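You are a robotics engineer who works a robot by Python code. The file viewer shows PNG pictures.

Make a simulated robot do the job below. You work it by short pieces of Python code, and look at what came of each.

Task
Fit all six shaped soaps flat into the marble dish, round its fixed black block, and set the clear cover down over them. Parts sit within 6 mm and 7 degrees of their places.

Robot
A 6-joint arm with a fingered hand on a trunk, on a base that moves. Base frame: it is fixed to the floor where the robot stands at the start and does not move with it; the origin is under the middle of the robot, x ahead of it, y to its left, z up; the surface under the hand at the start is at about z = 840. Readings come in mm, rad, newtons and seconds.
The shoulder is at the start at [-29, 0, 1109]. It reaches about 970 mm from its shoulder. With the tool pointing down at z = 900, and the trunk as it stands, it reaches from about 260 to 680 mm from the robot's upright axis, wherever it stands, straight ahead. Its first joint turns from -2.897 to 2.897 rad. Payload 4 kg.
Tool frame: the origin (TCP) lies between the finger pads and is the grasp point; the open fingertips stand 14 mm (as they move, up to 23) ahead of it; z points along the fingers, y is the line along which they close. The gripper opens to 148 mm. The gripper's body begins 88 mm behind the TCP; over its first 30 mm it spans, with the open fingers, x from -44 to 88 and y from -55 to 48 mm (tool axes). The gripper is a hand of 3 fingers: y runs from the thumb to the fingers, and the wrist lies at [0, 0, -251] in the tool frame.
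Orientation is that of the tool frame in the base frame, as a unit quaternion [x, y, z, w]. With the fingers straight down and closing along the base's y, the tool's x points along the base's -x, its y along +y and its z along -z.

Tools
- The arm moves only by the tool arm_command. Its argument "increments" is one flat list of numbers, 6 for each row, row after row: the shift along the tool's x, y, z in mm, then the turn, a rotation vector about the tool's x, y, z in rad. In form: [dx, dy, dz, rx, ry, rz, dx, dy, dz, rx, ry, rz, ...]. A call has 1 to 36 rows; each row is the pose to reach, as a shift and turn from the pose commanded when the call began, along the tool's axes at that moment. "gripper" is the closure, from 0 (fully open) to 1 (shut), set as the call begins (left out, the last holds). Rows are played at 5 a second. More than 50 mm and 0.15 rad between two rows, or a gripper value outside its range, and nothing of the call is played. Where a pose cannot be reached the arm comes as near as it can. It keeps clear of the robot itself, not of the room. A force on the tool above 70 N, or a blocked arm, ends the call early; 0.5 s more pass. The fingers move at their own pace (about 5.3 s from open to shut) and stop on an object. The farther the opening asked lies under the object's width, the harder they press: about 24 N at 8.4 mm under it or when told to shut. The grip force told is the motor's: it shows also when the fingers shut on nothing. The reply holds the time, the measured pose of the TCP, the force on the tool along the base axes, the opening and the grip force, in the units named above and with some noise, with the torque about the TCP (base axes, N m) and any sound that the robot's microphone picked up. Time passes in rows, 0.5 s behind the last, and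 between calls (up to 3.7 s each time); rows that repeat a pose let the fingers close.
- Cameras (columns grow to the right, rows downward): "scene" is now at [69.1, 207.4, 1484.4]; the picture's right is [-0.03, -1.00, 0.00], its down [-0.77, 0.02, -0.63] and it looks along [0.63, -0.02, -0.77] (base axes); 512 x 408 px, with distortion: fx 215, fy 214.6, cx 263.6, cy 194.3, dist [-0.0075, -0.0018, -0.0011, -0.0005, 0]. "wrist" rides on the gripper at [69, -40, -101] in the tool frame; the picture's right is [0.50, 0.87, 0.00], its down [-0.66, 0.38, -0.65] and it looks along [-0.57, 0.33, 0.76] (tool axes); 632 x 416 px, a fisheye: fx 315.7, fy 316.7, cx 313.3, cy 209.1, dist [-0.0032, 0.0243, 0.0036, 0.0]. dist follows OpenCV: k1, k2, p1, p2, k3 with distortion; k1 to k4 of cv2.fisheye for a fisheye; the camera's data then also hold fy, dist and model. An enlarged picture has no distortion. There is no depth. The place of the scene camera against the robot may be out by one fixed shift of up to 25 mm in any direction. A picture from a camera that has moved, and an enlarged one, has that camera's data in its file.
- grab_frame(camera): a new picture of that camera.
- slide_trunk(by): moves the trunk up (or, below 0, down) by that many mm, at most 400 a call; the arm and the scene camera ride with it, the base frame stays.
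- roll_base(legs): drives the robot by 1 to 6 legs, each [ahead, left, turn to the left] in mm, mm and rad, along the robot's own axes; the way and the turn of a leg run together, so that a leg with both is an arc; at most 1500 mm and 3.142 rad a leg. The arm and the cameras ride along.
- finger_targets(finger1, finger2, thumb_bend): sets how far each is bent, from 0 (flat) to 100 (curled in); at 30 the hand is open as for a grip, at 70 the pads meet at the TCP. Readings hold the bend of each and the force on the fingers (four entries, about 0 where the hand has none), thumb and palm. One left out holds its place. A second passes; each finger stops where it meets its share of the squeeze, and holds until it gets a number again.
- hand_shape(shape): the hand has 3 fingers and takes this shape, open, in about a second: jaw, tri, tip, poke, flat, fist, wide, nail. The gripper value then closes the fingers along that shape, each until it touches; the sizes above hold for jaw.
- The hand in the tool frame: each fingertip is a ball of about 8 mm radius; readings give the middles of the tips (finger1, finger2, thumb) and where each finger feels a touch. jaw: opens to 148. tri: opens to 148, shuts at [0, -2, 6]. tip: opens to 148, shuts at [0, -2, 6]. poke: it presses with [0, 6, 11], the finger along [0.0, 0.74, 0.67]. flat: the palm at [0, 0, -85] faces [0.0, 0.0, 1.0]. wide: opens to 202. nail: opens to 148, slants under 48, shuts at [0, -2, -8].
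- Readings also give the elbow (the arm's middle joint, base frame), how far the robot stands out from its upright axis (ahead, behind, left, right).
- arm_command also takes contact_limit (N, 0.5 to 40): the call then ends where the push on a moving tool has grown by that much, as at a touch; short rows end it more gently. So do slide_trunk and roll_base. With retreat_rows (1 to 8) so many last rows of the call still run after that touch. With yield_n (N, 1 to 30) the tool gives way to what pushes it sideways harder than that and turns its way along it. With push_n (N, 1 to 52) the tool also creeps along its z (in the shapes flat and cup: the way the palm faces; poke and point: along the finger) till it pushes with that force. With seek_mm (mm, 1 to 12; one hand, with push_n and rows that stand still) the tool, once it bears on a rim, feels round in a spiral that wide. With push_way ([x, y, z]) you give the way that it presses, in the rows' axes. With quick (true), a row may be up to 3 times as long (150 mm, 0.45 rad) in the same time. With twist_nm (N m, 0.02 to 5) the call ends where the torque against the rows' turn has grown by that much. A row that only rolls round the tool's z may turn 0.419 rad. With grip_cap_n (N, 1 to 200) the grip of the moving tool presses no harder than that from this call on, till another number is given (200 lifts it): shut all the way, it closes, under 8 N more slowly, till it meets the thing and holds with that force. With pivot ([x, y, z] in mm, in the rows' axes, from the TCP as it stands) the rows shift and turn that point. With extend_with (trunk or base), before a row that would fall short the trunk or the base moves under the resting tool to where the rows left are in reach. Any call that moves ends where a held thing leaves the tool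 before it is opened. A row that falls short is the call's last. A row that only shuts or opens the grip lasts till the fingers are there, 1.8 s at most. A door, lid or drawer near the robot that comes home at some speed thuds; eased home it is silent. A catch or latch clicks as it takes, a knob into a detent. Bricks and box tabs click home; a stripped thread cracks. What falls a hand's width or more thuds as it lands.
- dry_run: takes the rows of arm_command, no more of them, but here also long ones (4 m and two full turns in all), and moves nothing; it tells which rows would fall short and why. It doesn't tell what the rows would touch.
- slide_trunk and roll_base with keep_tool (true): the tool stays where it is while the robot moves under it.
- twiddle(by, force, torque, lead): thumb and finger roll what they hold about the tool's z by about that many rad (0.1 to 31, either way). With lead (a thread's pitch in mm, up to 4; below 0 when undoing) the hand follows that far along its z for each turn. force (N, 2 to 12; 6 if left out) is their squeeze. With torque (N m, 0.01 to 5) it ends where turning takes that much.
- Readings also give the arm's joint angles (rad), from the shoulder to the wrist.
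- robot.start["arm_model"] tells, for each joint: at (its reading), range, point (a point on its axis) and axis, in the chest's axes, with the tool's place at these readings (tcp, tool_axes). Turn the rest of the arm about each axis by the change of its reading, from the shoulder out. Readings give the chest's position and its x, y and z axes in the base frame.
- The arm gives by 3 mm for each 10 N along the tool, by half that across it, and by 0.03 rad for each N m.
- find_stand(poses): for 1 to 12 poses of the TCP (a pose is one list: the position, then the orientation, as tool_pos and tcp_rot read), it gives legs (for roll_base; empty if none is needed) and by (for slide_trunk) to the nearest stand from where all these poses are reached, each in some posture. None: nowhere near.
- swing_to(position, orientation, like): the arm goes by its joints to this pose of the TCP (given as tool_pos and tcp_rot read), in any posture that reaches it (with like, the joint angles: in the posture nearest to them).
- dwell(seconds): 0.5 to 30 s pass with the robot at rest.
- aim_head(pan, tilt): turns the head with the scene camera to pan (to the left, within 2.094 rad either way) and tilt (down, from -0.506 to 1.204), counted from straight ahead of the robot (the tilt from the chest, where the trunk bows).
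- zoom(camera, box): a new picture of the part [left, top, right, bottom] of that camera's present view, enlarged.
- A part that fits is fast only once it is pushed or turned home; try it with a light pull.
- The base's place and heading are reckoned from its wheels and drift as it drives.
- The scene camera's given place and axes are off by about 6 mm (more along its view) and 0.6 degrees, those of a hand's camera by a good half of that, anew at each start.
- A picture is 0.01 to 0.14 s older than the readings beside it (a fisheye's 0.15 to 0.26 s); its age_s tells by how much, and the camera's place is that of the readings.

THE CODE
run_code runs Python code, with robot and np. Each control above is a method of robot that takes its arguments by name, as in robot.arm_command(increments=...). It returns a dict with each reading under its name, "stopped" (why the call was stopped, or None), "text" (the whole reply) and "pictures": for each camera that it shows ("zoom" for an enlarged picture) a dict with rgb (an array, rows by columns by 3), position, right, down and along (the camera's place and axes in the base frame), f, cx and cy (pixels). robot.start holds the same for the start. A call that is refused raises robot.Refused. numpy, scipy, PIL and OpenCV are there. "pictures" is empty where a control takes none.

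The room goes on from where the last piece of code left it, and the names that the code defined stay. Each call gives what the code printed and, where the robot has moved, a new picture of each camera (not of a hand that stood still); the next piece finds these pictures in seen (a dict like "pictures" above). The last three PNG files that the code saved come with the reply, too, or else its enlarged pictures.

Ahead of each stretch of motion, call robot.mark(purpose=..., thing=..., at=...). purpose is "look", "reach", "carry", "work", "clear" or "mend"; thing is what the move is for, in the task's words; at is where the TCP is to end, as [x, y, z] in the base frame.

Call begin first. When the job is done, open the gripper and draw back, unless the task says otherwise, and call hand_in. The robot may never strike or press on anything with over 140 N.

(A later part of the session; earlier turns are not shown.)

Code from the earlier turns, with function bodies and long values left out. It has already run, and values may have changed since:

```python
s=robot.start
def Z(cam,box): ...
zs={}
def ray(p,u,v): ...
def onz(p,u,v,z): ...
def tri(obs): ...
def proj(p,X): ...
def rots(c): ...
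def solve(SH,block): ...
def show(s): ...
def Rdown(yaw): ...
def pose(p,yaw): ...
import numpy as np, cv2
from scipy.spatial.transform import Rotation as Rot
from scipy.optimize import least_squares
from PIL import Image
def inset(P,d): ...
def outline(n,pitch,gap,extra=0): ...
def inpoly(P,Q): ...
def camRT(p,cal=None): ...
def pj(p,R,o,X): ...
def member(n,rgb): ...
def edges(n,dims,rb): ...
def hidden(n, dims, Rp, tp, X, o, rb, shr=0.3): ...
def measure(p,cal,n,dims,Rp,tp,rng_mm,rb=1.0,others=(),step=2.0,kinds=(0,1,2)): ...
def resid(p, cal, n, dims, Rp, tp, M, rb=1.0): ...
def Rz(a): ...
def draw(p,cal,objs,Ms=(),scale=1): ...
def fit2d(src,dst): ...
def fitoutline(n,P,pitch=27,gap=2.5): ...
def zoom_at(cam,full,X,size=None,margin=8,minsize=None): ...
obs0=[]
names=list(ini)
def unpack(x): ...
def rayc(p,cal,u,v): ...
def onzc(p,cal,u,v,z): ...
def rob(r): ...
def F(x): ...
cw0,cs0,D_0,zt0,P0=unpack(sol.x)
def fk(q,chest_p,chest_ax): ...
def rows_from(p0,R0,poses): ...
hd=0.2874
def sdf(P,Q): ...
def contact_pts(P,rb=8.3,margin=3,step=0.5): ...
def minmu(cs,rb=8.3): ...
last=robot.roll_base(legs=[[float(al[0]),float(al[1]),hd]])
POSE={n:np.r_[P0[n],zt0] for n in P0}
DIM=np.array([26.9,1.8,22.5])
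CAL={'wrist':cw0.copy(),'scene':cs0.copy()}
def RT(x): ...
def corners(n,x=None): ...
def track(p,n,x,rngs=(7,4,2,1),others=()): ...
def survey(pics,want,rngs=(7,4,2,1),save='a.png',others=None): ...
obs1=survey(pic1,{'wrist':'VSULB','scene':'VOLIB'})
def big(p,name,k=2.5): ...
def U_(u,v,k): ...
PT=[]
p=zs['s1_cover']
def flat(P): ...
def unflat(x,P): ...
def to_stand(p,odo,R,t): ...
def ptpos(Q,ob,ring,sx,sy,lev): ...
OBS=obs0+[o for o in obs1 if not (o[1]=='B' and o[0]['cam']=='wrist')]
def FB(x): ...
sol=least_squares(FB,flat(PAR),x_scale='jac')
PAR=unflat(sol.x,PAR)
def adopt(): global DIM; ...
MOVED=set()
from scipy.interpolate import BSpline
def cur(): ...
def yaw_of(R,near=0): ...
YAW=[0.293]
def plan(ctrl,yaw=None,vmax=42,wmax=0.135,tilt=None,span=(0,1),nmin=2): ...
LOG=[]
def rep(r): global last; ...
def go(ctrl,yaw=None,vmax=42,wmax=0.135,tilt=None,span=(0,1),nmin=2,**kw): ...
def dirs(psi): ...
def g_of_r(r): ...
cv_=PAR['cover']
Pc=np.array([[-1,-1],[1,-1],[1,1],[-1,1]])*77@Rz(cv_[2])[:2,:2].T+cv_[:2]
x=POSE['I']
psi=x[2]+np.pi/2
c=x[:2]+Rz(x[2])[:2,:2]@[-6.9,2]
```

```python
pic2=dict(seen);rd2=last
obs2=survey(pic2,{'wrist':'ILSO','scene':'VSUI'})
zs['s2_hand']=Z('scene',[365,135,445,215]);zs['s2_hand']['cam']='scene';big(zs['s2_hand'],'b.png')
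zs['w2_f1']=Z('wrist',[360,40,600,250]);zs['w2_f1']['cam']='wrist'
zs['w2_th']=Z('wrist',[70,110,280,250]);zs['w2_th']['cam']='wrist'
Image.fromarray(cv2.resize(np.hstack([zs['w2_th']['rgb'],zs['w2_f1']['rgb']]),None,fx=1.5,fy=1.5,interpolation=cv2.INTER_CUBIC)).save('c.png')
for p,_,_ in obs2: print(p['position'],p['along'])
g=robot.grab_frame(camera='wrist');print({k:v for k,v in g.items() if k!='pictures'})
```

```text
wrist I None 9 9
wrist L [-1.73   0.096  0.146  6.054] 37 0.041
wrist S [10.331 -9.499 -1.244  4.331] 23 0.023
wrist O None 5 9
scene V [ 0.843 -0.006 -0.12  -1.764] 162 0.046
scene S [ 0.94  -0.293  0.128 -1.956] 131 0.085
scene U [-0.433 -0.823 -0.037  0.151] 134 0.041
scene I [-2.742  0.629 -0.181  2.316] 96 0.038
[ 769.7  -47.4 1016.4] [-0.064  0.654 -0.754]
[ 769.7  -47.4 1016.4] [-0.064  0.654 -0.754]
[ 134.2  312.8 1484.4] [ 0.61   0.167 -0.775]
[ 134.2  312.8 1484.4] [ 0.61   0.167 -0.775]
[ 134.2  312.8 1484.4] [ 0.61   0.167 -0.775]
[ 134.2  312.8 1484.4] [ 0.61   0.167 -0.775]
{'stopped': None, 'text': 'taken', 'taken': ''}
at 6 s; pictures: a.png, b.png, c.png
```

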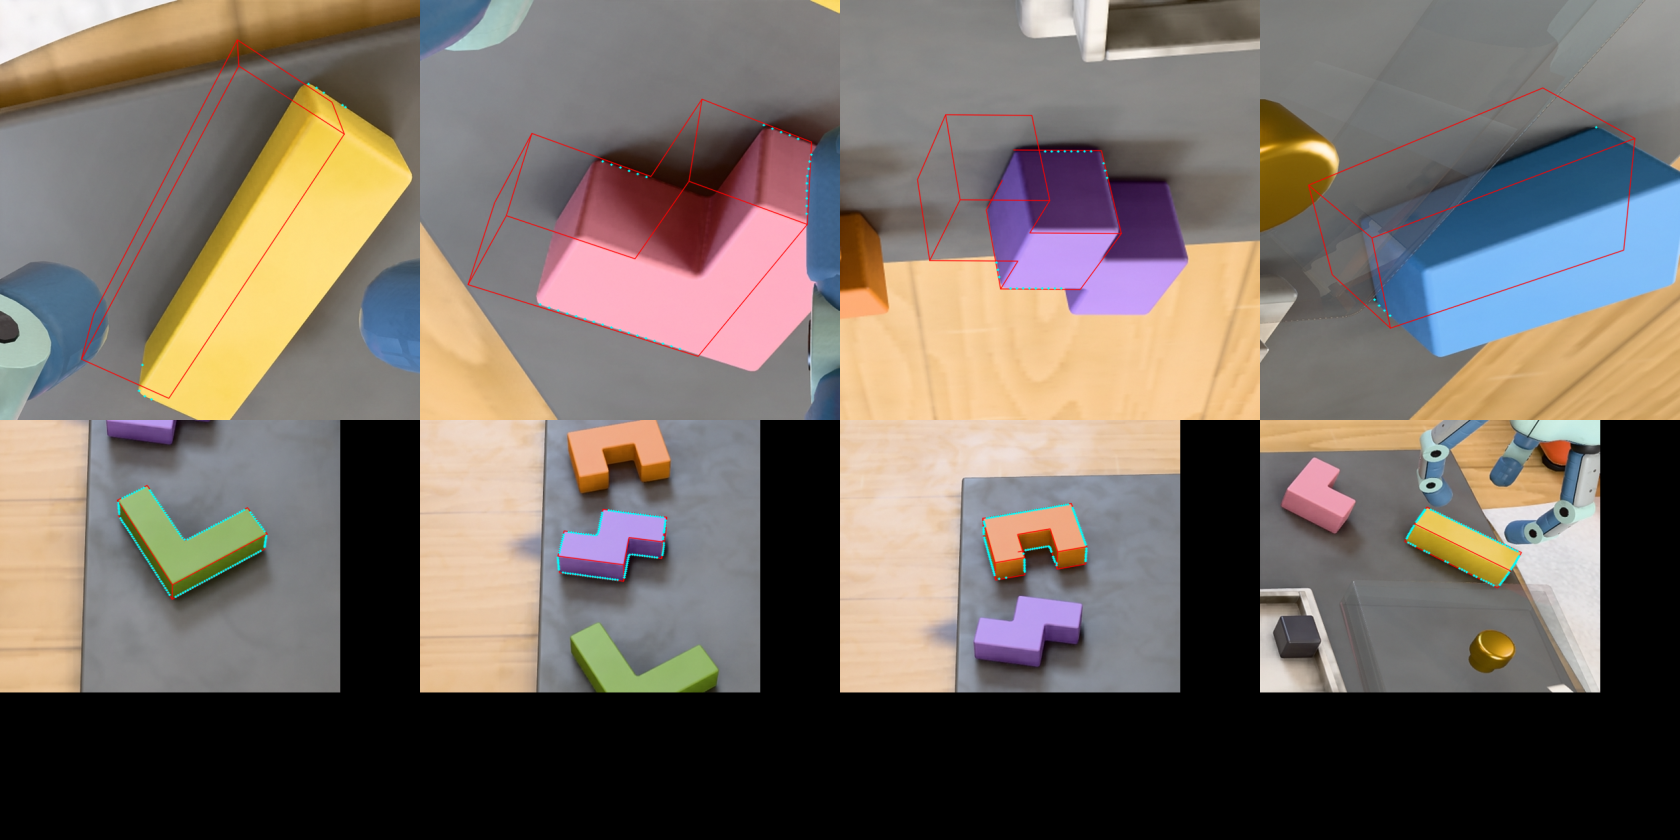

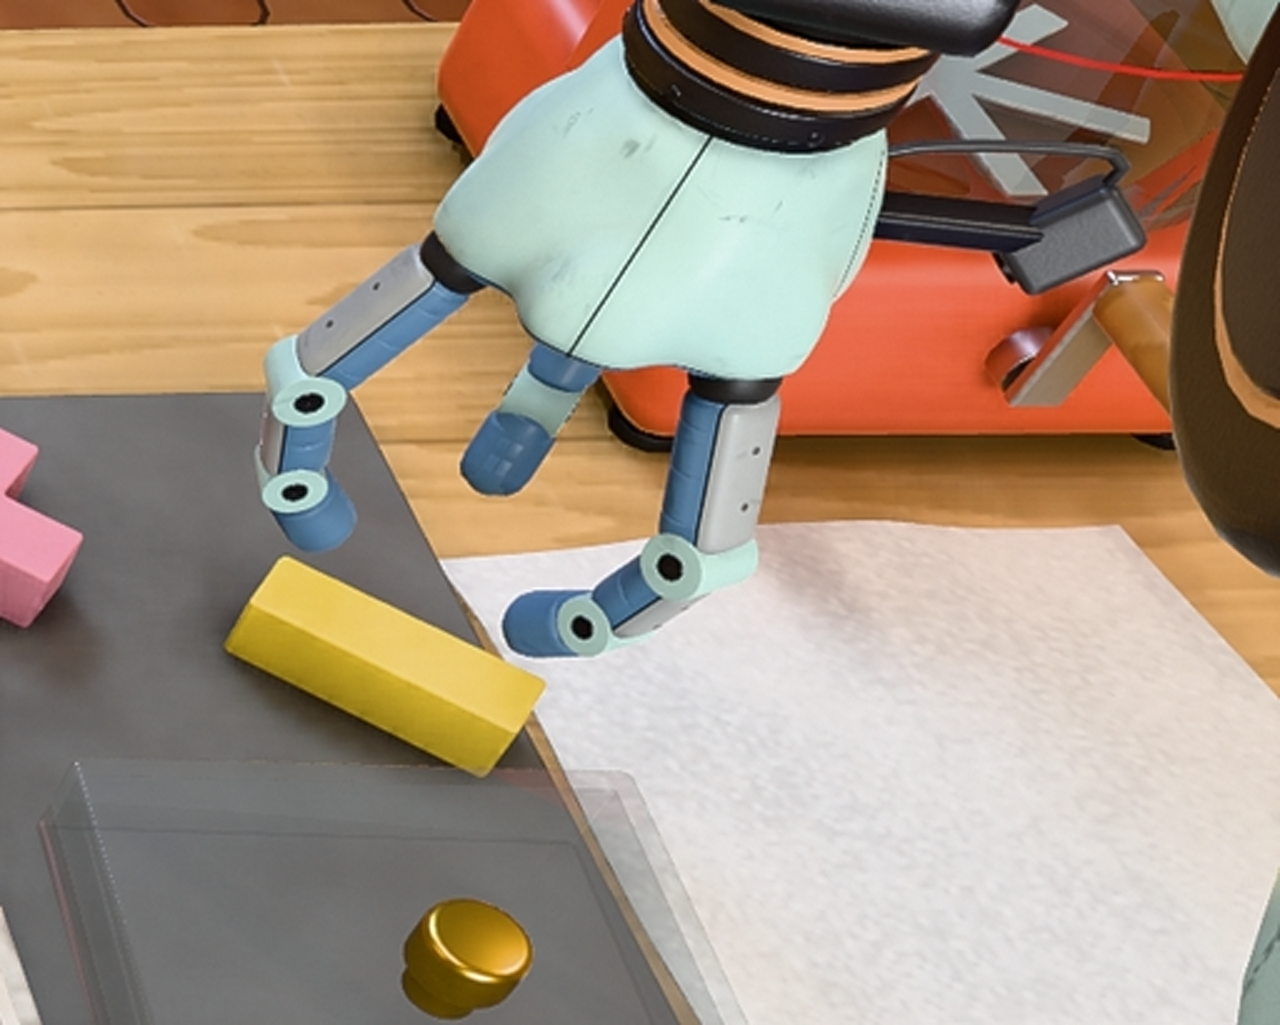

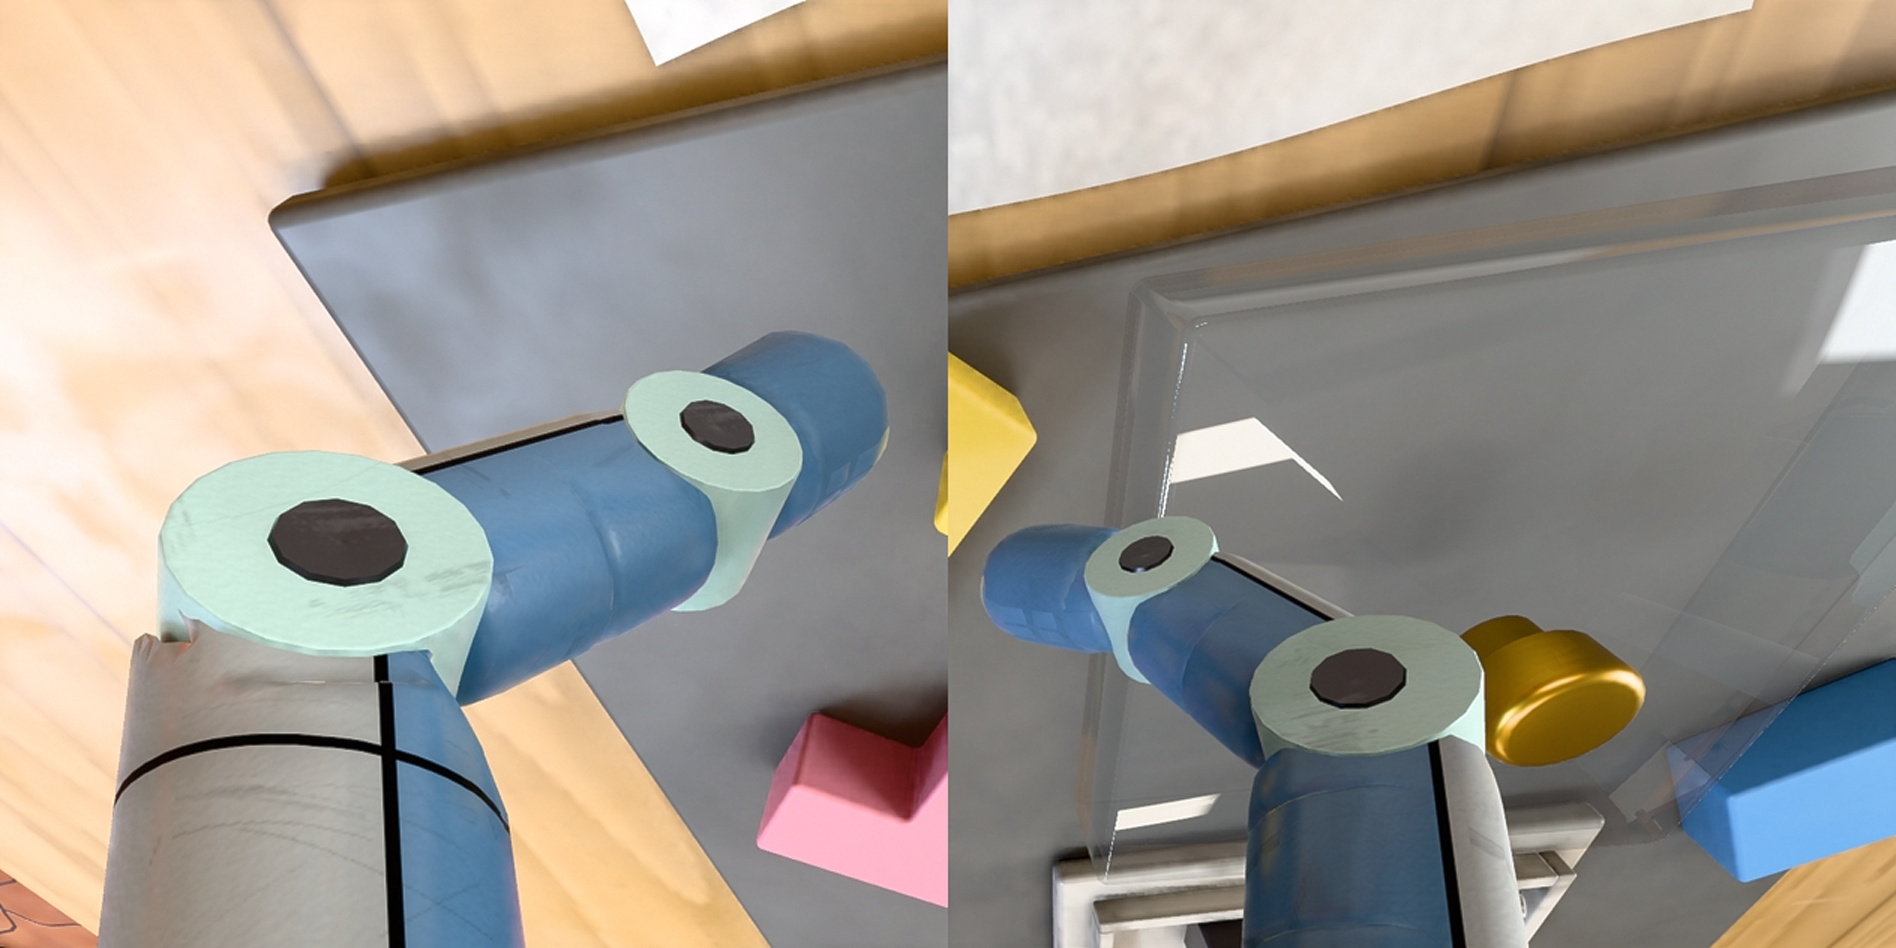

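```python
def tipsW(r=None):
    r=r or last
    return Rot.from_quat(r['tcp_rot']).apply(r['fingertips'])+r['tool_pos']
def mark_pts(p,cal,X,rad=8,im=None,col=(255,0,0)):
    im=p['rgb'].copy() if im is None else im
    uv,dp=pj(p,*camRT(p,cal),X)
    for a,d_ in zip(uv,dp): cv2.circle(im,tuple(np.round(a*16).astype(int).tolist()),int(16*rad*p['f']/d_),col,1,cv2.LINE_AA,4)
    return im
a=mark_pts(zs['s2_hand'],CAL['scene'],tipsW());a=mark_pts(zs['s2_hand'],None,tipsW(),im=a,col=(0,255,0))
b=mark_pts(zs['s_hand'],CAL['scene'],tipsW(s));b=mark_pts(zs['s_hand'],None,tipsW(s),im=b,col=(0,255,0))
Image.fromarray(cv2.resize(np.hstack([a,b]),None,fx=1.8,fy=1.8,interpolation=cv2.INTER_CUBIC)).save('a.png')
pw=Z('wrist',[190,50,440,300]);pw['cam']='wrist';zs['w2_mid']=pw
im=draw(pw,CAL['wrist'],[(n,DIM,*RT(POSE[n])) for n in 'IL'])
Image.fromarray(cv2.resize(mark_pts(pw,CAL['wrist'],tipsW(),im=im),None,fx=2,fy=2,interpolation=cv2.INTER_CUBIC)).save('b.png')
full=g['pictures']['wrist'];im=full['rgb'].copy()
for n in 'ILSUOB':
    for uv in proj(full,corners(n)): cv2.circle(im,tuple(np.round(uv).astype(int).tolist()),1,(255,0,0),-1)
Image.fromarray(cv2.resize(im,None,fx=2,fy=2)).save('c.png')
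print({k:v for k,v in full.items() if k!='rgb'});print({k:v for k,v in pw.items() if k!='rgb'})
print(fk(last['joint angles'],np.array(last['chest position']),last['chest axes'])[:2],cur()[1].as_matrix())
```

```text
{'position': array([ 769.7,  -47.4, 1016.4]), 'right': array([-0.995, -0.099, -0.002]), 'down': array([-0.076,  0.75 ,  0.657]), 'along': array([-0.064,  0.654, -0.754]), 'f': 315.7, 'cx': 313.3, 'cy': 209.1, 'fy': 316.7, 'dist': array([-0.003,  0.024,  0.004,  0.   ]), 'model': 'fisheye', 'age_s': 0.171}
{'position': array([ 769.7,  -47.4, 1016.4]), 'right': array([-0.995, -0.099, -0.002]), 'down': array([-0.076,  0.75 ,  0.657]), 'along': array([-0.064,  0.654, -0.754]), 'f': 689.0, 'cx': 311.1, 'cy': 409.0, 'age_s': 0.171, 'cam': 'wrist'}
(array([760.661,  32.606, 915.945]), array([[-0.412, -0.911, -0.001],
       [-0.911,  0.412,  0.004],
       [-0.003,  0.003, -1.   ]])) [[-0.412 -0.911  0.002]
 [-0.911  0.412  0.004]
 [-0.004 -0.    -1.   ]]
at 6 s; pictures: a.png, b.png, c.png
```

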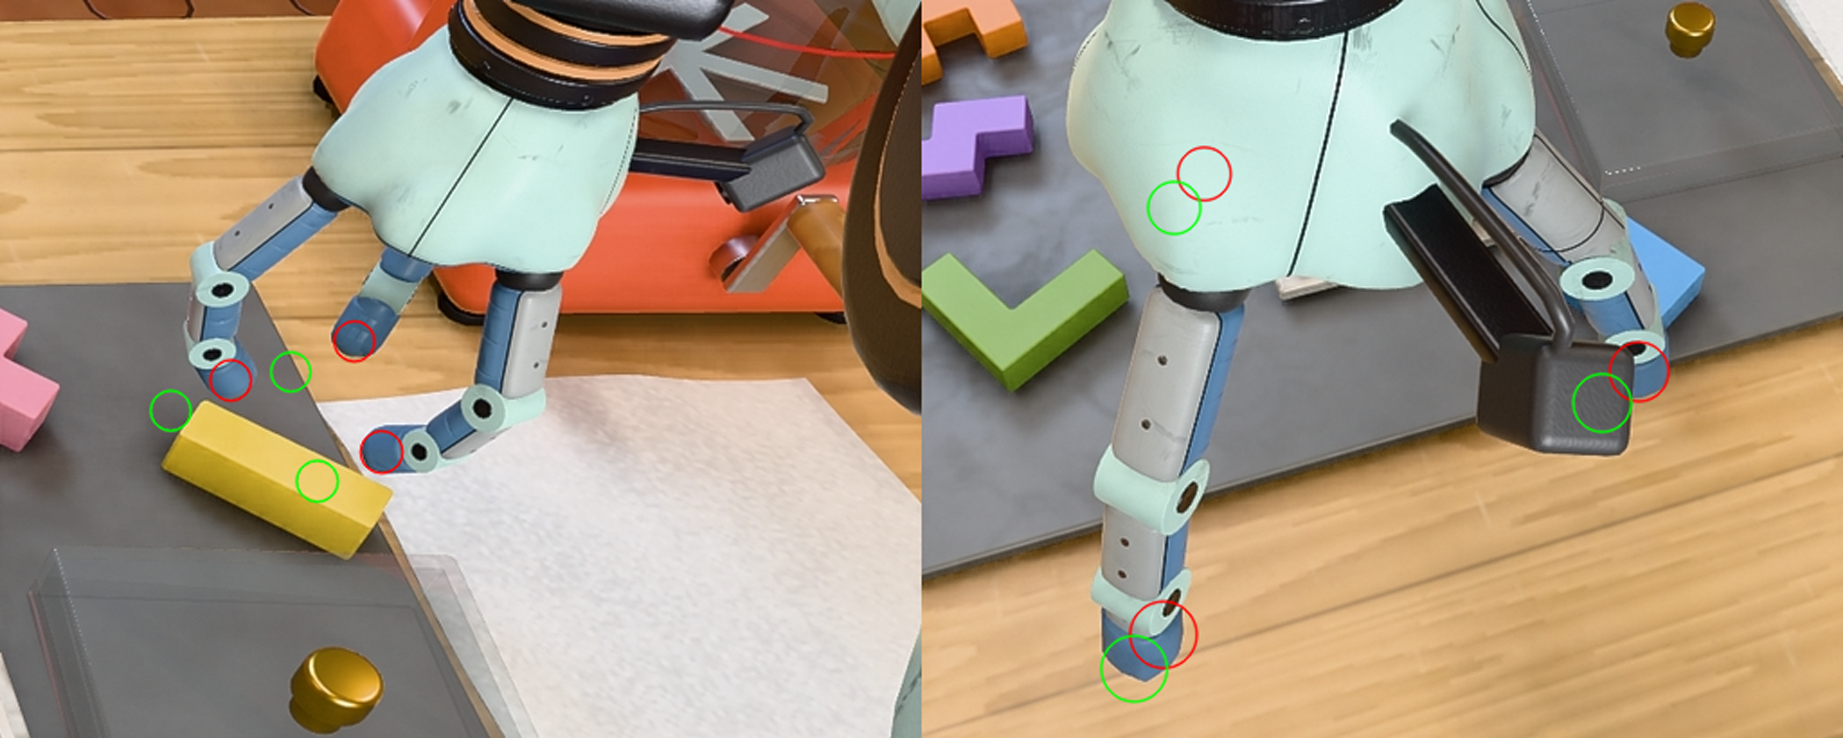

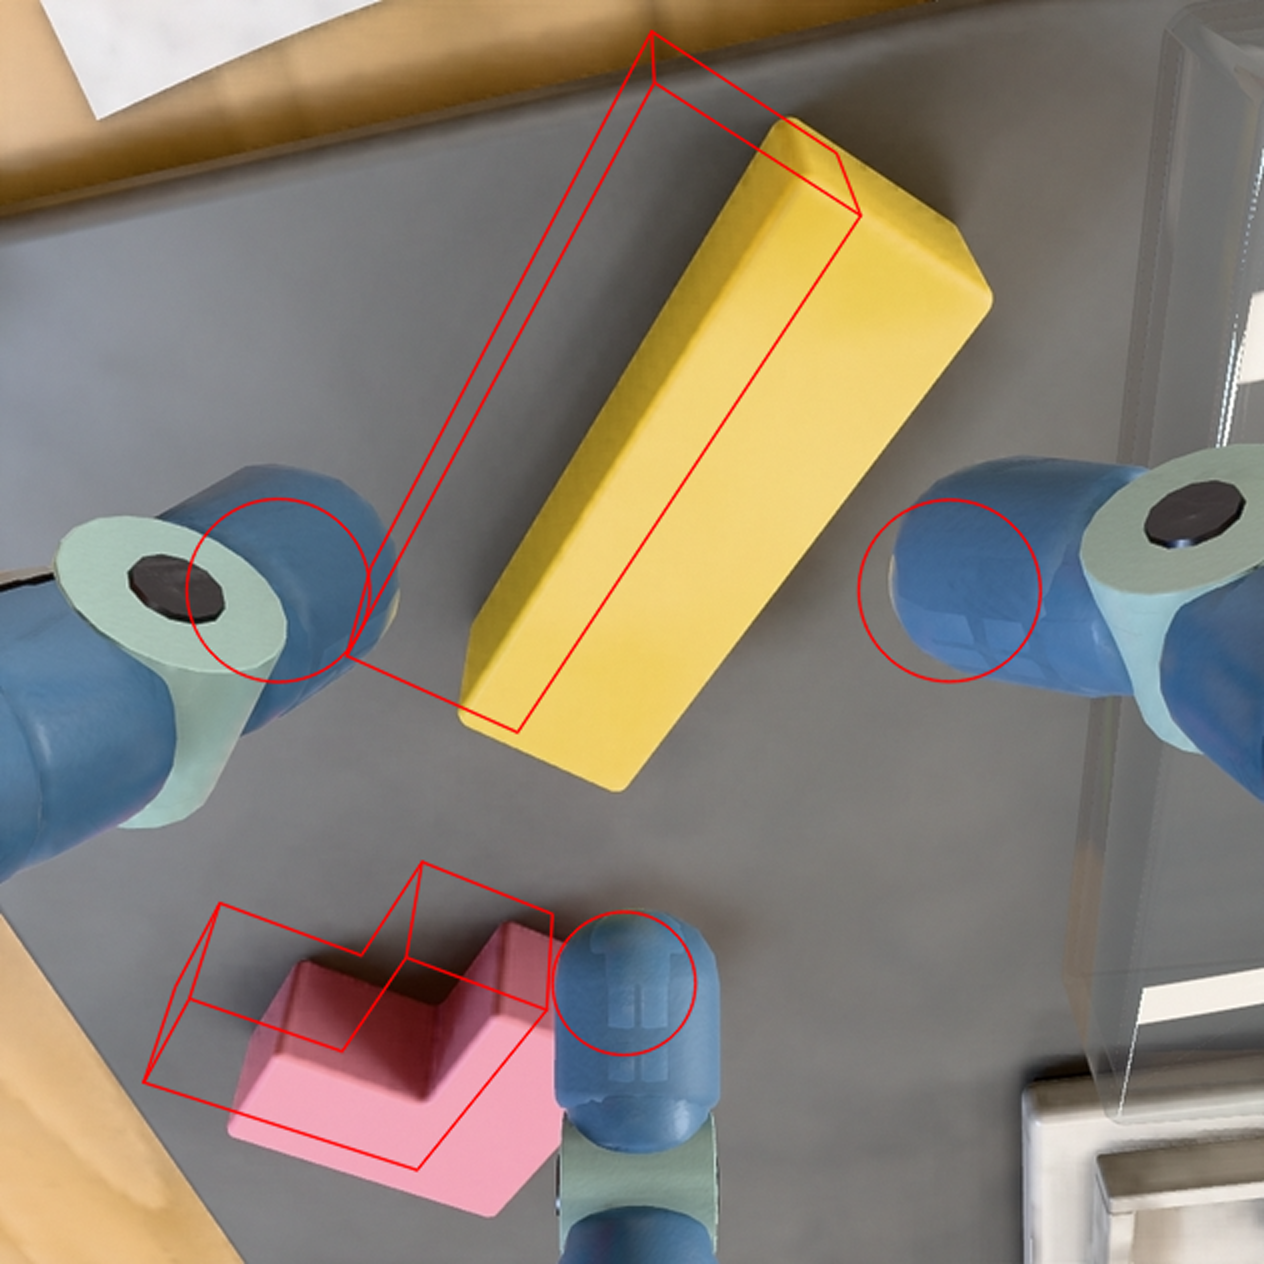

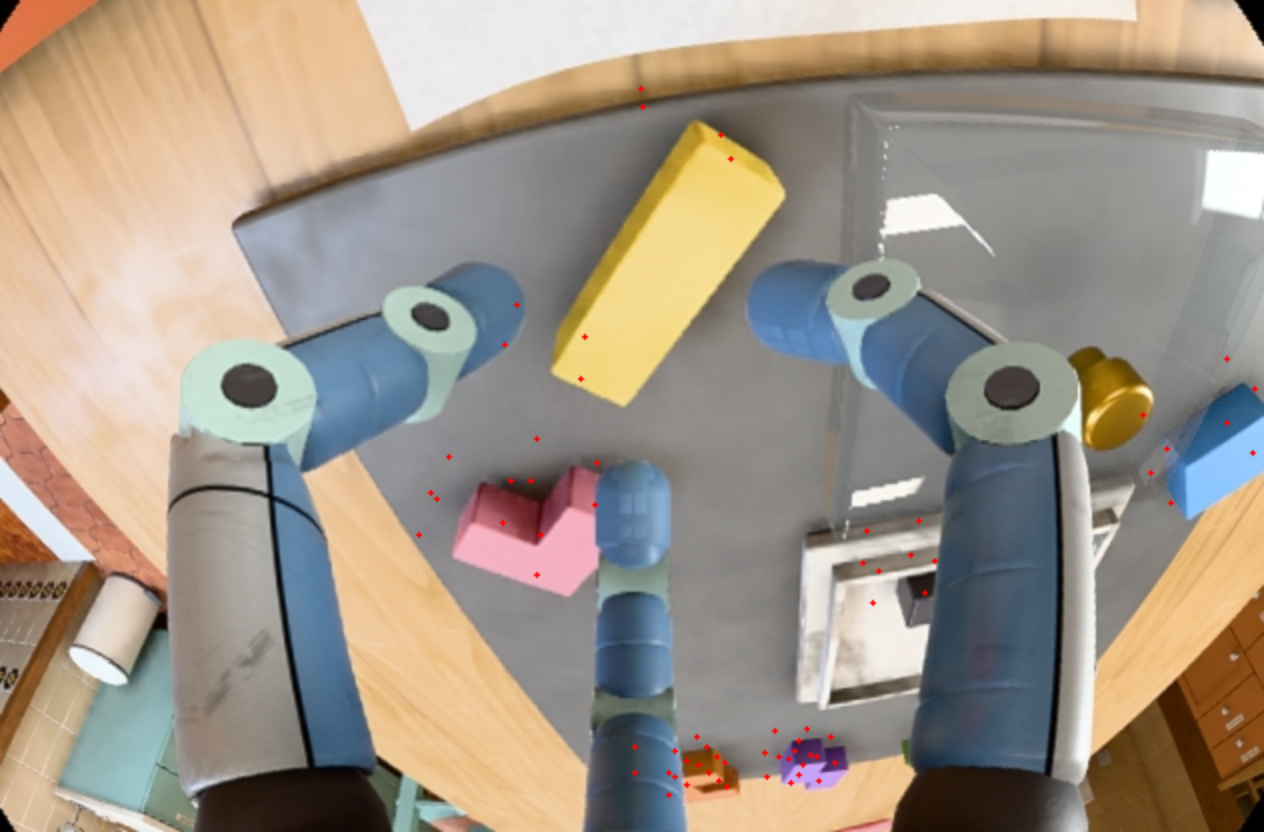

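```python
def slide_all(dz):
    o=camRT(zs['s1_dish'],PAR['cs'])[1];k=(o[2]-PAR['zt'][0]-dz)/(o[2]-PAR['zt'][0])
    for n in names+['dish','cover','B']: PAR[n][:2]=o[:2]+k*(PAR[n][:2]-o[:2])
    PAR['zt']+=dz;PAR['dish'][3]+=dz;PAR['B'][3]+=dz;PAR['D']*=k
slide_all(17);adopt()
x,e=fitoutline('I',np.array([onzc(pw,CAL['wrist'],*U_(*a,2),883) for a in [(815,183),(994,297),(620,794),(457,716)]]),26,1.6)
x[2]=(x[2]+np.pi/2)%np.pi-np.pi/2;print(x,e,POSE['I'])
xI,M,e=track(pw,'I',np.r_[x,883]);print(xI,len(M),e)
obs2=[o for o in obs2 if o[0]['cam']=='scene']+[(pw,'I',M)]
obs2+=survey({'wrist':full},{'wrist':'LSU'})
OBS=obs0+[o for o in obs1 if not (o[1]=='B' and o[0]['cam']=='wrist')]+obs2
def FB(x):
    Q=unflat(x,PAR);r=[]
    for p,n,M in OBS:
        R,t=to_stand(p,Q['odo'],Rz(Q[n][2]),np.r_[Q[n][:2],Q['zt'] if n!='B' else Q['B'][3]])
        r.append(resid(p,Q['cw'] if p['cam']=='wrist' else Q['cs'],n,Q['D'],R,t,M)/0.4*26/Q['D'][0])
    for p,ob,ring,sx,sy,lev,uv in PT:
        _,t=to_stand(p,Q['odo'],np.eye(3),ptpos(Q,ob,ring,sx,sy,lev))
        r.append((pj(p,*camRT(p,Q['cw'] if p['cam']=='wrist' else Q['cs']),t)[0][0]-uv)/0.7)
    return np.r_[rob(np.concatenate(r)),Q['cw'][:3]/2,Q['cw'][3:]/5,Q['cs'][:3]/15,Q['cs'][3:]/8,(Q['B'][3]-Q['D'][2]-Q['dish'][3])/.3,Q['odo']/[3,3,.01]]
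sol=least_squares(FB,flat(PAR),x_scale='jac');PAR=unflat(sol.x,PAR);adopt()
for k,v in PAR.items(): print(k,v)
print(np.median(np.abs(sol.fun)))
```

```text
[753.621  26.408  -0.439] 2.578410231157964 [749.856  35.559  -0.425 883.234]
[753.316  29.808  -0.427 877.282] 105 0.07862363434884401
wrist L [ 3.437 -5.525  0.058 -6.052] 81 0.04
wrist S [ 2.272 -2.824  0.126 -6.509] 104 0.091
wrist U [ 3.979 -8.963 -0.224 -4.937] 19 0.071
cw [-2.297  2.266  4.198  0.584 -5.106  3.088]
cs [ -2.586   5.215  19.523  -6.686 -13.322  -0.   ]
D [25.899  1.498 21.554]
zt [875.851]
odo [-0.993 -5.807 -0.007]
dish [580.837 205.151  -1.28  864.885   9.408  65.515  69.933  81.098]
cover [624.932  37.041  -1.342  29.23   73.853]
B [620.591 162.691  -1.286 886.403]
V [465.195 390.512  -2.341]
S [576.745 438.469  -1.464]
L [787.6   142.359   2.716]
O [480.955  82.008   2.389]
U [667.932 459.04   -2.646]
I [756.548  34.612  -0.431]
0.2884742234510943
at 6 s; pictures: a.png
```

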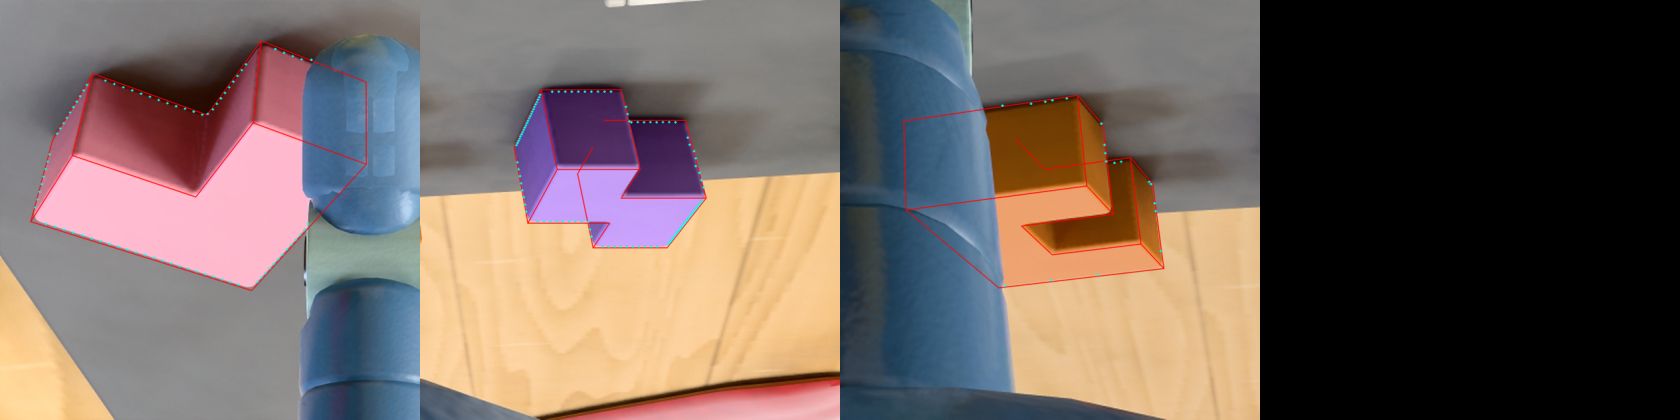

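```python
def darkc(rgb,u,v,rad):
    gq=cv2.cvtColor(rgb,cv2.COLOR_RGB2GRAY);n_,lab,st,ce=cv2.connectedComponentsWithStats((gq<135).astype(np.uint8))
    l=lab[int(round(v)),int(round(u))];return ce[l] if l>0 and st[l,4]<4*rad*rad else np.array([u,v])
def fish2pin(p,uv):
    K=np.array([[p['f'],0,p['cx']],[0,p['fy'],p['cy']],[0,0,1.]])
    a=cv2.fisheye.undistortPoints(np.array(uv,float).reshape(1,1,2),K,np.array(p['dist'],float)).ravel()
    return a*p['f']+[p['cx'],p['cy']]
w0=dict(s['pictures']['wrist']);w0['cam']='wrist';zs['s_hand']['cam']='scene'
FA=np.radians([30,150,270])  # finger planes in the tool frame
HP=[] # picture, reading, state, finger, side, joint, pixel
for fi,sd,j,u,v in [(2,1,'dip',114,116.5),(2,1,'pip',96,192.5),(0,-1,'dip',520,118),(0,-1,'pip',543.5,193)]:
    c_=darkc(w0['rgb'],u,v,16);print(c_);HP.append((w0,s,0,fi,sd,j,fish2pin(w0,c_)))
for fi,sd,j,u,v in [(0,-1,'pip',1189,494),(0,-1,'dip',1173,603),(2,1,'pip',1598,280),(2,1,'dip',1634,348)]:
    HP.append((zs['s_hand'],s,0,fi,sd,j,np.array(U_(u,v,1.8))-[512,0]))
for key,off,fi,sd,j,u,v in [('w2_th',0,2,1,'pip',339,540),('w2_th',0,2,1,'dip',717,425),('w2_f1',948,0,-1,'pip',1358,676),('w2_f1',948,0,-1,'dip',1146,552)]:
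    HP.append((zs[key],rd2,1,fi,sd,j,np.array(U_(u-off,v,1.5))))
for fi,sd,j,u,v in [(0,1,'pip',670,567),(0,1,'dip',583,628),(1,-1,'pip',309,404),(1,-1,'dip',295,492),(0,0,'tip',533,622),(1,0,'tip',322,520),(2,0,'tip',497,464)]:
    HP.append((zs['s2_hand'],rd2,1,fi,sd,j,np.array(U_(u,v,2.5))))
for fi,u,v in [(0,985,570),(2,305,570),(1,638,985)]: HP.append((pw,rd2,1,fi,0,'tip',np.array(U_(u,v,2))))
PAR['hand']=np.array([75,-40,82,-10,68,-30,48,-3,10,9.])
def handpt(Q,rd,st,fi,sd,j):
    h=Q['hand'];e=np.array([np.cos(FA[fi]),np.sin(FA[fi]),0]);t=np.array([-e[1],e[0],0])
    if j=='tip': r_,z_,w_=(81.9,34.0)[st],6.1,0
    else: k=st*4+(0 if j=='pip' else 2);r_,z_,w_=h[k],h[k+1],h[8+(j=='dip')]
    return Rot.from_quat(rd['tcp_rot']).apply(e*r_+t*sd*w_+[0,0,z_])+rd['tool_pos']
def FH(Q):
    r=[]
    for p,rd,st,fi,sd,j,uv in HP:
        a,dp=pj(p,*camRT(p,Q['cw'] if p['cam']=='wrist' else Q['cs']),handpt(Q,rd,st,fi,sd,j))
        r.append((a[0]-uv)*dp[0]/p['f'])
    return np.array(r)
WOBS=0.35
def FB(x):
    Q=unflat(x,PAR);r=[];r2=[]
    for p,n,M in OBS:
        R,t=to_stand(p,Q['odo'],Rz(Q[n][2]),np.r_[Q[n][:2],Q['zt'] if n!='B' else Q['B'][3]])
        r.append(resid(p,Q['cw'] if p['cam']=='wrist' else Q['cs'],n,Q['D'],R,t,M)/0.4*26/Q['D'][0])
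    for p,ob,ring,sx,sy,lev,uv in PT:
        _,t=to_stand(p,Q['odo'],np.eye(3),ptpos(Q,ob,ring,sx,sy,lev))
        r2.append((pj(p,*camRT(p,Q['cw'] if p['cam']=='wrist' else Q['cs']),t)[0][0]-uv)/1.0)
    return np.r_[WOBS*rob(np.concatenate(r)),rob(np.concatenate(r2)),rob(FH(Q).ravel()/0.4),Q['cw'][:3]/2,Q['cw'][3:]/5,Q['cs'][:3]/15,Q['cs'][3:]/8,(Q['B'][3]-Q['D'][2]-Q['dish'][3])/.3,Q['odo']/[3,3,.01]]
sol=least_squares(FB,flat(PAR),x_scale='jac');PAR=unflat(sol.x,PAR);adopt()
for k,v in PAR.items(): print(k,v)
print(FH(PAR).round(1).tolist())
print([(p['cam'][0],n,round(float(np.sqrt(np.mean(resid(p,CAL[p['cam']],n,DIM,*to_stand(p,PAR['odo'],*RT(POSE[n])),M)**2))),2)) for p,n,M in OBS])
print(track(pw,'I',POSE['I'],(2,1))[0])
zc=PAR['zt'][0]-DIM[2]+PAR['cover'][3]
print('cover top far edge',zc,[onzc(zs['w2_f1'],CAL['wrist'],*U_(u-948,v,1.5),zc) for u,v in [(1182,318),(1158,515),(1104,872)]],ptpos(PAR,'C','a',1,1,'top'),ptpos(PAR,'C','a',-1,1,'top'))
```

```text
[113.955 116.091]
[ 95.604 192.248]
[519.637 117.927]
[543.008 193.127]
cw [-0.701  1.212  1.877  1.845 -5.472  2.397]
cs [ -0.905   8.721  16.096  -4.51  -15.072  -0.635]
D [25.974  1.49  21.6  ]
zt [875.667]
odo [-1.036 -4.473 -0.006]
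dish [578.531 203.724  -1.28  865.063   9.318  65.626  70.08   81.259]
cover [623.154  35.288  -1.341  29.351  73.969]
B [618.334 161.2    -1.287 886.657]
V [462.71  389.365  -2.34 ]
S [574.612 437.598  -1.463]
L [786.45  140.851   2.717]
O [478.734  80.216   2.39 ]
U [666.193 458.392  -2.644]
I [755.267  32.792  -0.432]
hand [ 64.36  -51.234  77.111 -17.687  58.451 -43.372  48.172  -9.026   9.169   6.546]
[[1.3, 1.0], [0.5, 0.6], [0.7, 0.1], [0.3, 0.2], [2.4, 0.3], [0.3, 0.4], [0.5, 0.4], [0.2, 0.1], [1.9, 0.3], [-4.8, -4.0], [-0.0, -0.2], [-1.0, 1.2], [0.4, 0.1], [0.0, -0.2], [-0.1, -0.3], [-0.1, 0.1], [1.2, -0.2], [0.0, -0.0], [-0.7, 1.1], [-0.1, 0.3], [-0.4, 0.5], [0.2, -0.8]]
[('s', 'V', 0.27), ('s', 'U', 0.31), ('s', 'S', 0.32), ('s', 'I', 0.5), ('s', 'L', 0.64), ('w', 'V', 0.23), ('w', 'S', 0.16), ('w', 'L', 0.57), ('w', 'O', 0.33), ('w', 'V', 0.3), ('w', 'S', 0.25), ('w', 'U', 0.29), ('w', 'L', 0.29), ('s', 'V', 0.27), ('s', 'O', 0.25), ('s', 'L', 0.18), ('s', 'I', 0.26), ('s', 'B', 0.1), ('s', 'V', 0.2), ('s', 'S', 0.44), ('s', 'U', 0.37), ('s', 'I', 0.17), ('w', 'I', 0.21), ('w', 'L', 0.13), ('w', 'S', 0.25), ('w', 'U', 0.25)]
[755.236  32.125  -0.433 876.457]
cover top far edge 883.4184290435591 [array([712.943, -20.525, 883.418]), array([704.118,  12.514, 883.418]), array([678.567, 119.61 , 883.418])] [712.033 -19.877 883.418] [678.318 124.167 883.418]
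at 6 s; pictures: none, as the robot has not moved
```

```python
PAR['thumb']=PAR['hand'].copy()
def handpt(Q,rd,st,fi,sd,j):
    h=Q['hand'] if fi<2 else Q['thumb'];e=np.array([np.cos(FA[fi]),np.sin(FA[fi]),0]);t=np.array([-e[1],e[0],0])
    if j=='tip': r_,z_,w_=(81.9,34.0)[st],6.1,0
    else: k=st*4+(0 if j=='pip' else 2);r_,z_,w_=h[k],h[k+1],h[8+(j=='dip')]
    return Rot.from_quat(rd['tcp_rot']).apply(e*r_+t*sd*w_+[0,0,z_])+rd['tool_pos']
sol=least_squares(FB,flat(PAR),x_scale='jac');PAR=unflat(sol.x,PAR);adopt()
for k,v in PAR.items(): print(k,v)
print(FH(PAR).round(1).tolist())
xI=track(pw,'I',POSE['I'],(2,1))[0];print(xI)
zc=xI[3]-DIM[2]+PAR['cover'][3]
E=np.array([onzc(zs['w2_f1'],CAL['wrist'],*U_(u-948,v,1.5),zc)[:2] for u,v in [(1178,318),(1101,872)]])
en=(E[1]-E[0])/np.linalg.norm(E[1]-E[0]);en=np.array([en[1],-en[0]]);psi=xI[2]+np.pi/2
for sh in (2,5,8):
    c=xI[:2]+Rz(xI[2])[:2,:2]@[-6.75,sh]
    print(sh,c,[float((c+dirs(psi)[0]*(r+14.5)-E[0])@en) for r in (27,30.5,34)])
```

```text
cw [-1.133  1.209  1.895  2.204 -4.928  2.097]
cs [ -0.326   8.697  16.263  -4.622 -15.603  -0.975]
D [25.975  1.488 21.596]
zt [875.491]
odo [-1.214 -4.464 -0.006]
dish [578.742 203.567  -1.279 864.907   9.322  65.613  70.07   81.25 ]
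cover [623.453  35.178  -1.34   29.349  73.958]
B [618.557 161.072  -1.286 886.498]
V [462.859 389.145  -2.34 ]
S [574.728 437.447  -1.462]
L [786.691 140.844   2.718]
O [479.052  79.996   2.39 ]
U [666.289 458.289  -2.644]
I [755.561  32.775  -0.432]
hand [ 64.329 -50.303  76.368 -17.546  57.969 -42.585  48.592  -9.42    8.393   7.044]
thumb [ 64.925 -51.282  76.356 -22.563  60.287 -43.915  42.737 -16.874   8.977   9.857]
[[-0.0, 0.4], [0.2, 0.6], [0.1, 0.0], [0.1, 0.2], [1.4, 0.3], [0.7, 0.1], [0.6, 0.3], [0.1, 0.4], [0.0, -0.0], [0.0, 0.0], [-0.5, 0.1], [-0.2, 0.9], [0.3, 0.2], [0.2, 0.0], [-0.0, -0.2], [-0.3, 0.1], [1.3, -0.2], [0.1, 0.0], [-0.6, 1.1], [0.3, 0.4], [-0.0, 0.6], [0.5, -0.7]]
[755.59   32.117  -0.432 876.394]
2 [750.298  36.76 ] [9.991395114509357, 6.735362848373584, 3.479330582237922]
5 [751.554  39.485] [11.858153648922961, 8.602121382787187, 5.346089116651524]
8 [752.81   42.209] [13.724912183336565, 10.468879917200791, 7.21284765106513]
at 6 s; pictures: none, as the robot has not moved
```

```python
POSE['I']=xI.copy()
c=xI[:2]+Rz(xI[2])[:2,:2]@[-7.0,7.5]
robot.mark(purpose='reach',thing='yellow bar soap',at=[*map(float,c),876.3])
r=go([[*c,905],[*c,876.3]],psi,vmax=6,gripper=g_of_r(31.3),contact_limit=4)
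pz=Z('wrist',[180,60,450,350]);pz['cam']='wrist'
x,M,e=track(pz,'I',POSE['I'],(3,1.5,1));print(x,len(M),e)
def tips_local(n,x,r=None):
    R,t=RT(x);T=(tipsW(r)-t)@R
    print('tips in piece frame',T.round(1).tolist(),'dist',sdf(outline(n,DIM[0],DIM[1]),T[:,:2])[0])
tips_local('I',x)
Image.fromarray(cv2.resize(mark_pts(pz,CAL['wrist'],tipsW(),im=draw(pz,CAL['wrist'],[('I',DIM,*RT(x))],[M])),None,fx=1.6,fy=1.6)).save('a.png')
big(Z('scene',[350,150,420,215]),'b.png',2)
```

```text
t 9.3 stop None pos [752.1  41.8 876.2] yaw 65.19 tilt [-0.19  0.29  0.  ] F [-0.1, 0.9, -0.3] w 46.4 grip 0.2
  bend [58.0, 58.0, 57.0] ff [0.1, 0.1, 0.0, 0.0, 0.0, 0.1] tips [[26.7, 15.3, 5.3], [-28.0, 14.5, 6.2], [0.4, -30.5, 6.8]] q [0.365, 0.88, 0.0, 1.1, 0.058, 1.028, -2.806] chest [72.3, 76.8, 1112.8]
   {"joints allow a turn about the tool's z of": [5.76, -0.175]}
  rows 11 aim [752.374  41.859 876.3  ] 65.24
[755.245  33.177  -0.431 875.527] 104 0.08101039089669193
tips in piece frame [[-21.8, -20.2, -4.4], [-20.9, 34.5, -5.6], [24.0, 6.0, -6.2]] dist [ 9.592  8.673 11.775]
at 9 s; pictures: scene, wrist, a.png, b.png
```

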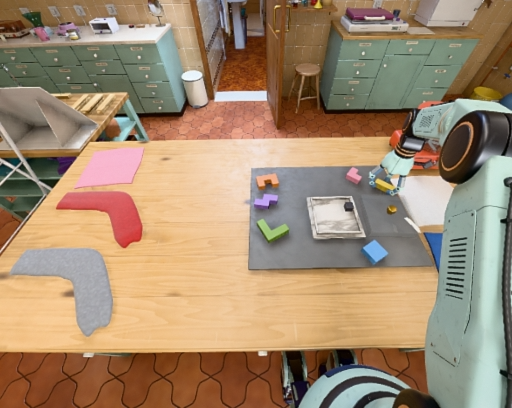

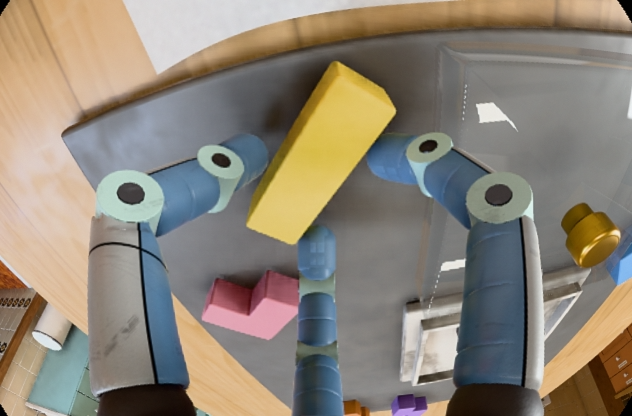

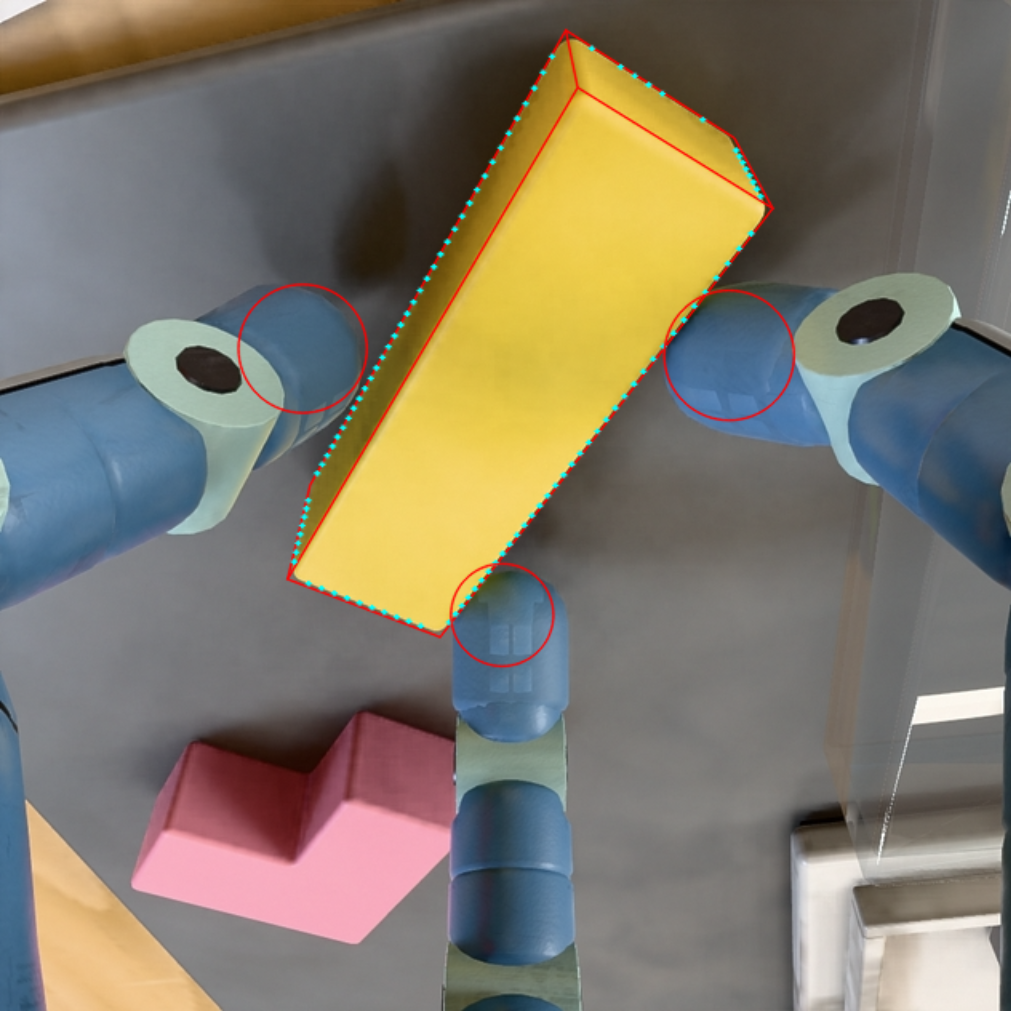

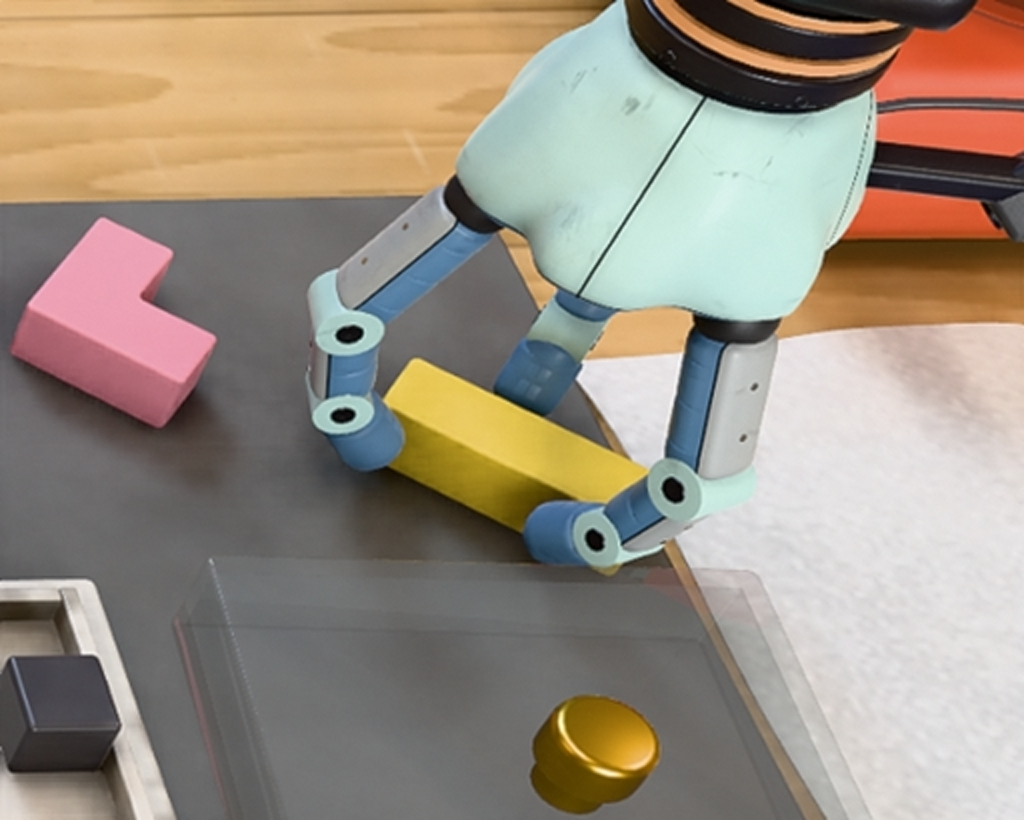

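```python
obsI_low=(pz,'I',M)
r=robot.arm_command(increments=[0]*6,gripper=g_of_r(22),grip_cap_n=8);rep(r);print(r['text'])
def fit6(p,n,R0,t0,rngs=(3,1.5,1),others=(),tiltsig=0.03):
    cal=CAL[p['cam']];x=np.zeros(6)
    f6=lambda x:(Rot.from_rotvec(x[3:]).as_matrix()@R0,t0+x[:3])
    for rng in rngs:
        M=measure(p,cal,n,DIM,*f6(x),rng,others=others,step=1.5)
        f=lambda x:resid(p,cal,n,DIM,*f6(x),M)
        x=least_squares(lambda x:np.r_[rob(f(x)/(0.1*rng+0.05)),x[:3]/4,x[3:5]/tiltsig,x[5]/.1],x,x_scale=[1,1,1,.02,.02,.02]).x
    R,t=f6(x);print(n,'6dof: t',t,'yaw %.2f'%np.degrees(np.arctan2(R[1,0],R[0,0])),'up',np.degrees(R[:2,2]).round(2),'n',len(M),'res %.3f'%np.median(np.abs(f(x))))
    return R,t,M
pz=Z('wrist',[180,40,450,330]);pz['cam']='wrist'
Rp,tp,M=fit6(pz,'I',*RT(x));T=(tipsW()-tp)@Rp;print(T)
Image.fromarray(cv2.resize(mark_pts(pz,CAL['wrist'],tipsW(),im=draw(pz,CAL['wrist'],[('I',DIM,Rp,tp)],[M])),None,fx=1.6,fy=1.6)).save('a.png')
```

```text
t 10.6 stop None pos [752.   41.9 876.3] yaw 65.19 tilt [-0.19  0.29  0.  ] F [-0.1, 0.5, 0.4] w 33.1 grip 7.9
  bend [66.0, 66.0, 60.0] ff [3.9, 3.6, 0.0, 0.1, 7.6, 0.1] tips [[13.5, 10.9, 3.9], [-13.7, 10.9, 3.5], [0.4, -26.9, 5.2]] q [0.365, 0.88, 0.0, 1.1, 0.058, 1.028, -2.806] chest [72.2, 76.9, 1112.8]
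   {'mean force': [-0.01, 0.05, 0.25], 'touch': [[14.1, 5.2, 3.8], [-13.8, 5.0, 3.8], [-0.2, -20.1, 4.8]], "joints allow a turn about the tool's z of": [5.76, -0.175]}
time_s: 10.6
tool_pos: [752.0, 41.9, 876.3]
tcp_rot: [-0.539, 0.843, 0.0, -0.003]
ft_force: [-0.1, 0.5, 0.4]
mean force: [-0.01, 0.05, 0.25]
moment: [0.0, 0.0, -0.01]
gripper_width: 33.1
finger_force: 7.9
shape: jaw
bend: [66.0, 66.0, 60.0]
finger forces: [3.9, 3.6, 0.0, 0.1, 7.6, 0.1]
fingertips: [[13.5, 10.9, 3.9], [-13.7, 10.9, 3.5], [0.4, -26.9, 5.2]]
touch: [[14.1, 5.2, 3.8], [-13.8, 5.0, 3.8], [-0.2, -20.1, 4.8]]
joint angles: [0.365, 0.88, 0.0, 1.1, 0.058, 1.028, -2.806]
elbow: [437.1, 71.5, 1272.8]
joints allow a turn about the tool's z of: [5.76, -0.175]
trunk travel left (down, up): [-260.0, 57.0]
robot x, y, heading: [131.3, 93.4, 0.299]
stands out: [639.0, 288.0, 337.0, 338.0]
chest position: [72.2, 76.9, 1112.8]
chest axes: [[0.9467, 0.2867, -0.1467], [-0.2899, 0.9571, 0.0], [0.1404, 0.0425, 0.9892]]
head pan, tilt: [-0.026, 0.887]
I 6dof: t [755.949  33.08  876.467] yaw -24.87 up [ 1.56 -0.57] n 123 res 0.041
[[-18.069  -7.178  -4.505]
 [-18.102  20.023  -4.177]
 [ 19.741   5.954  -4.869]]
at 11 s; pictures: scene, wrist, a.png
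```

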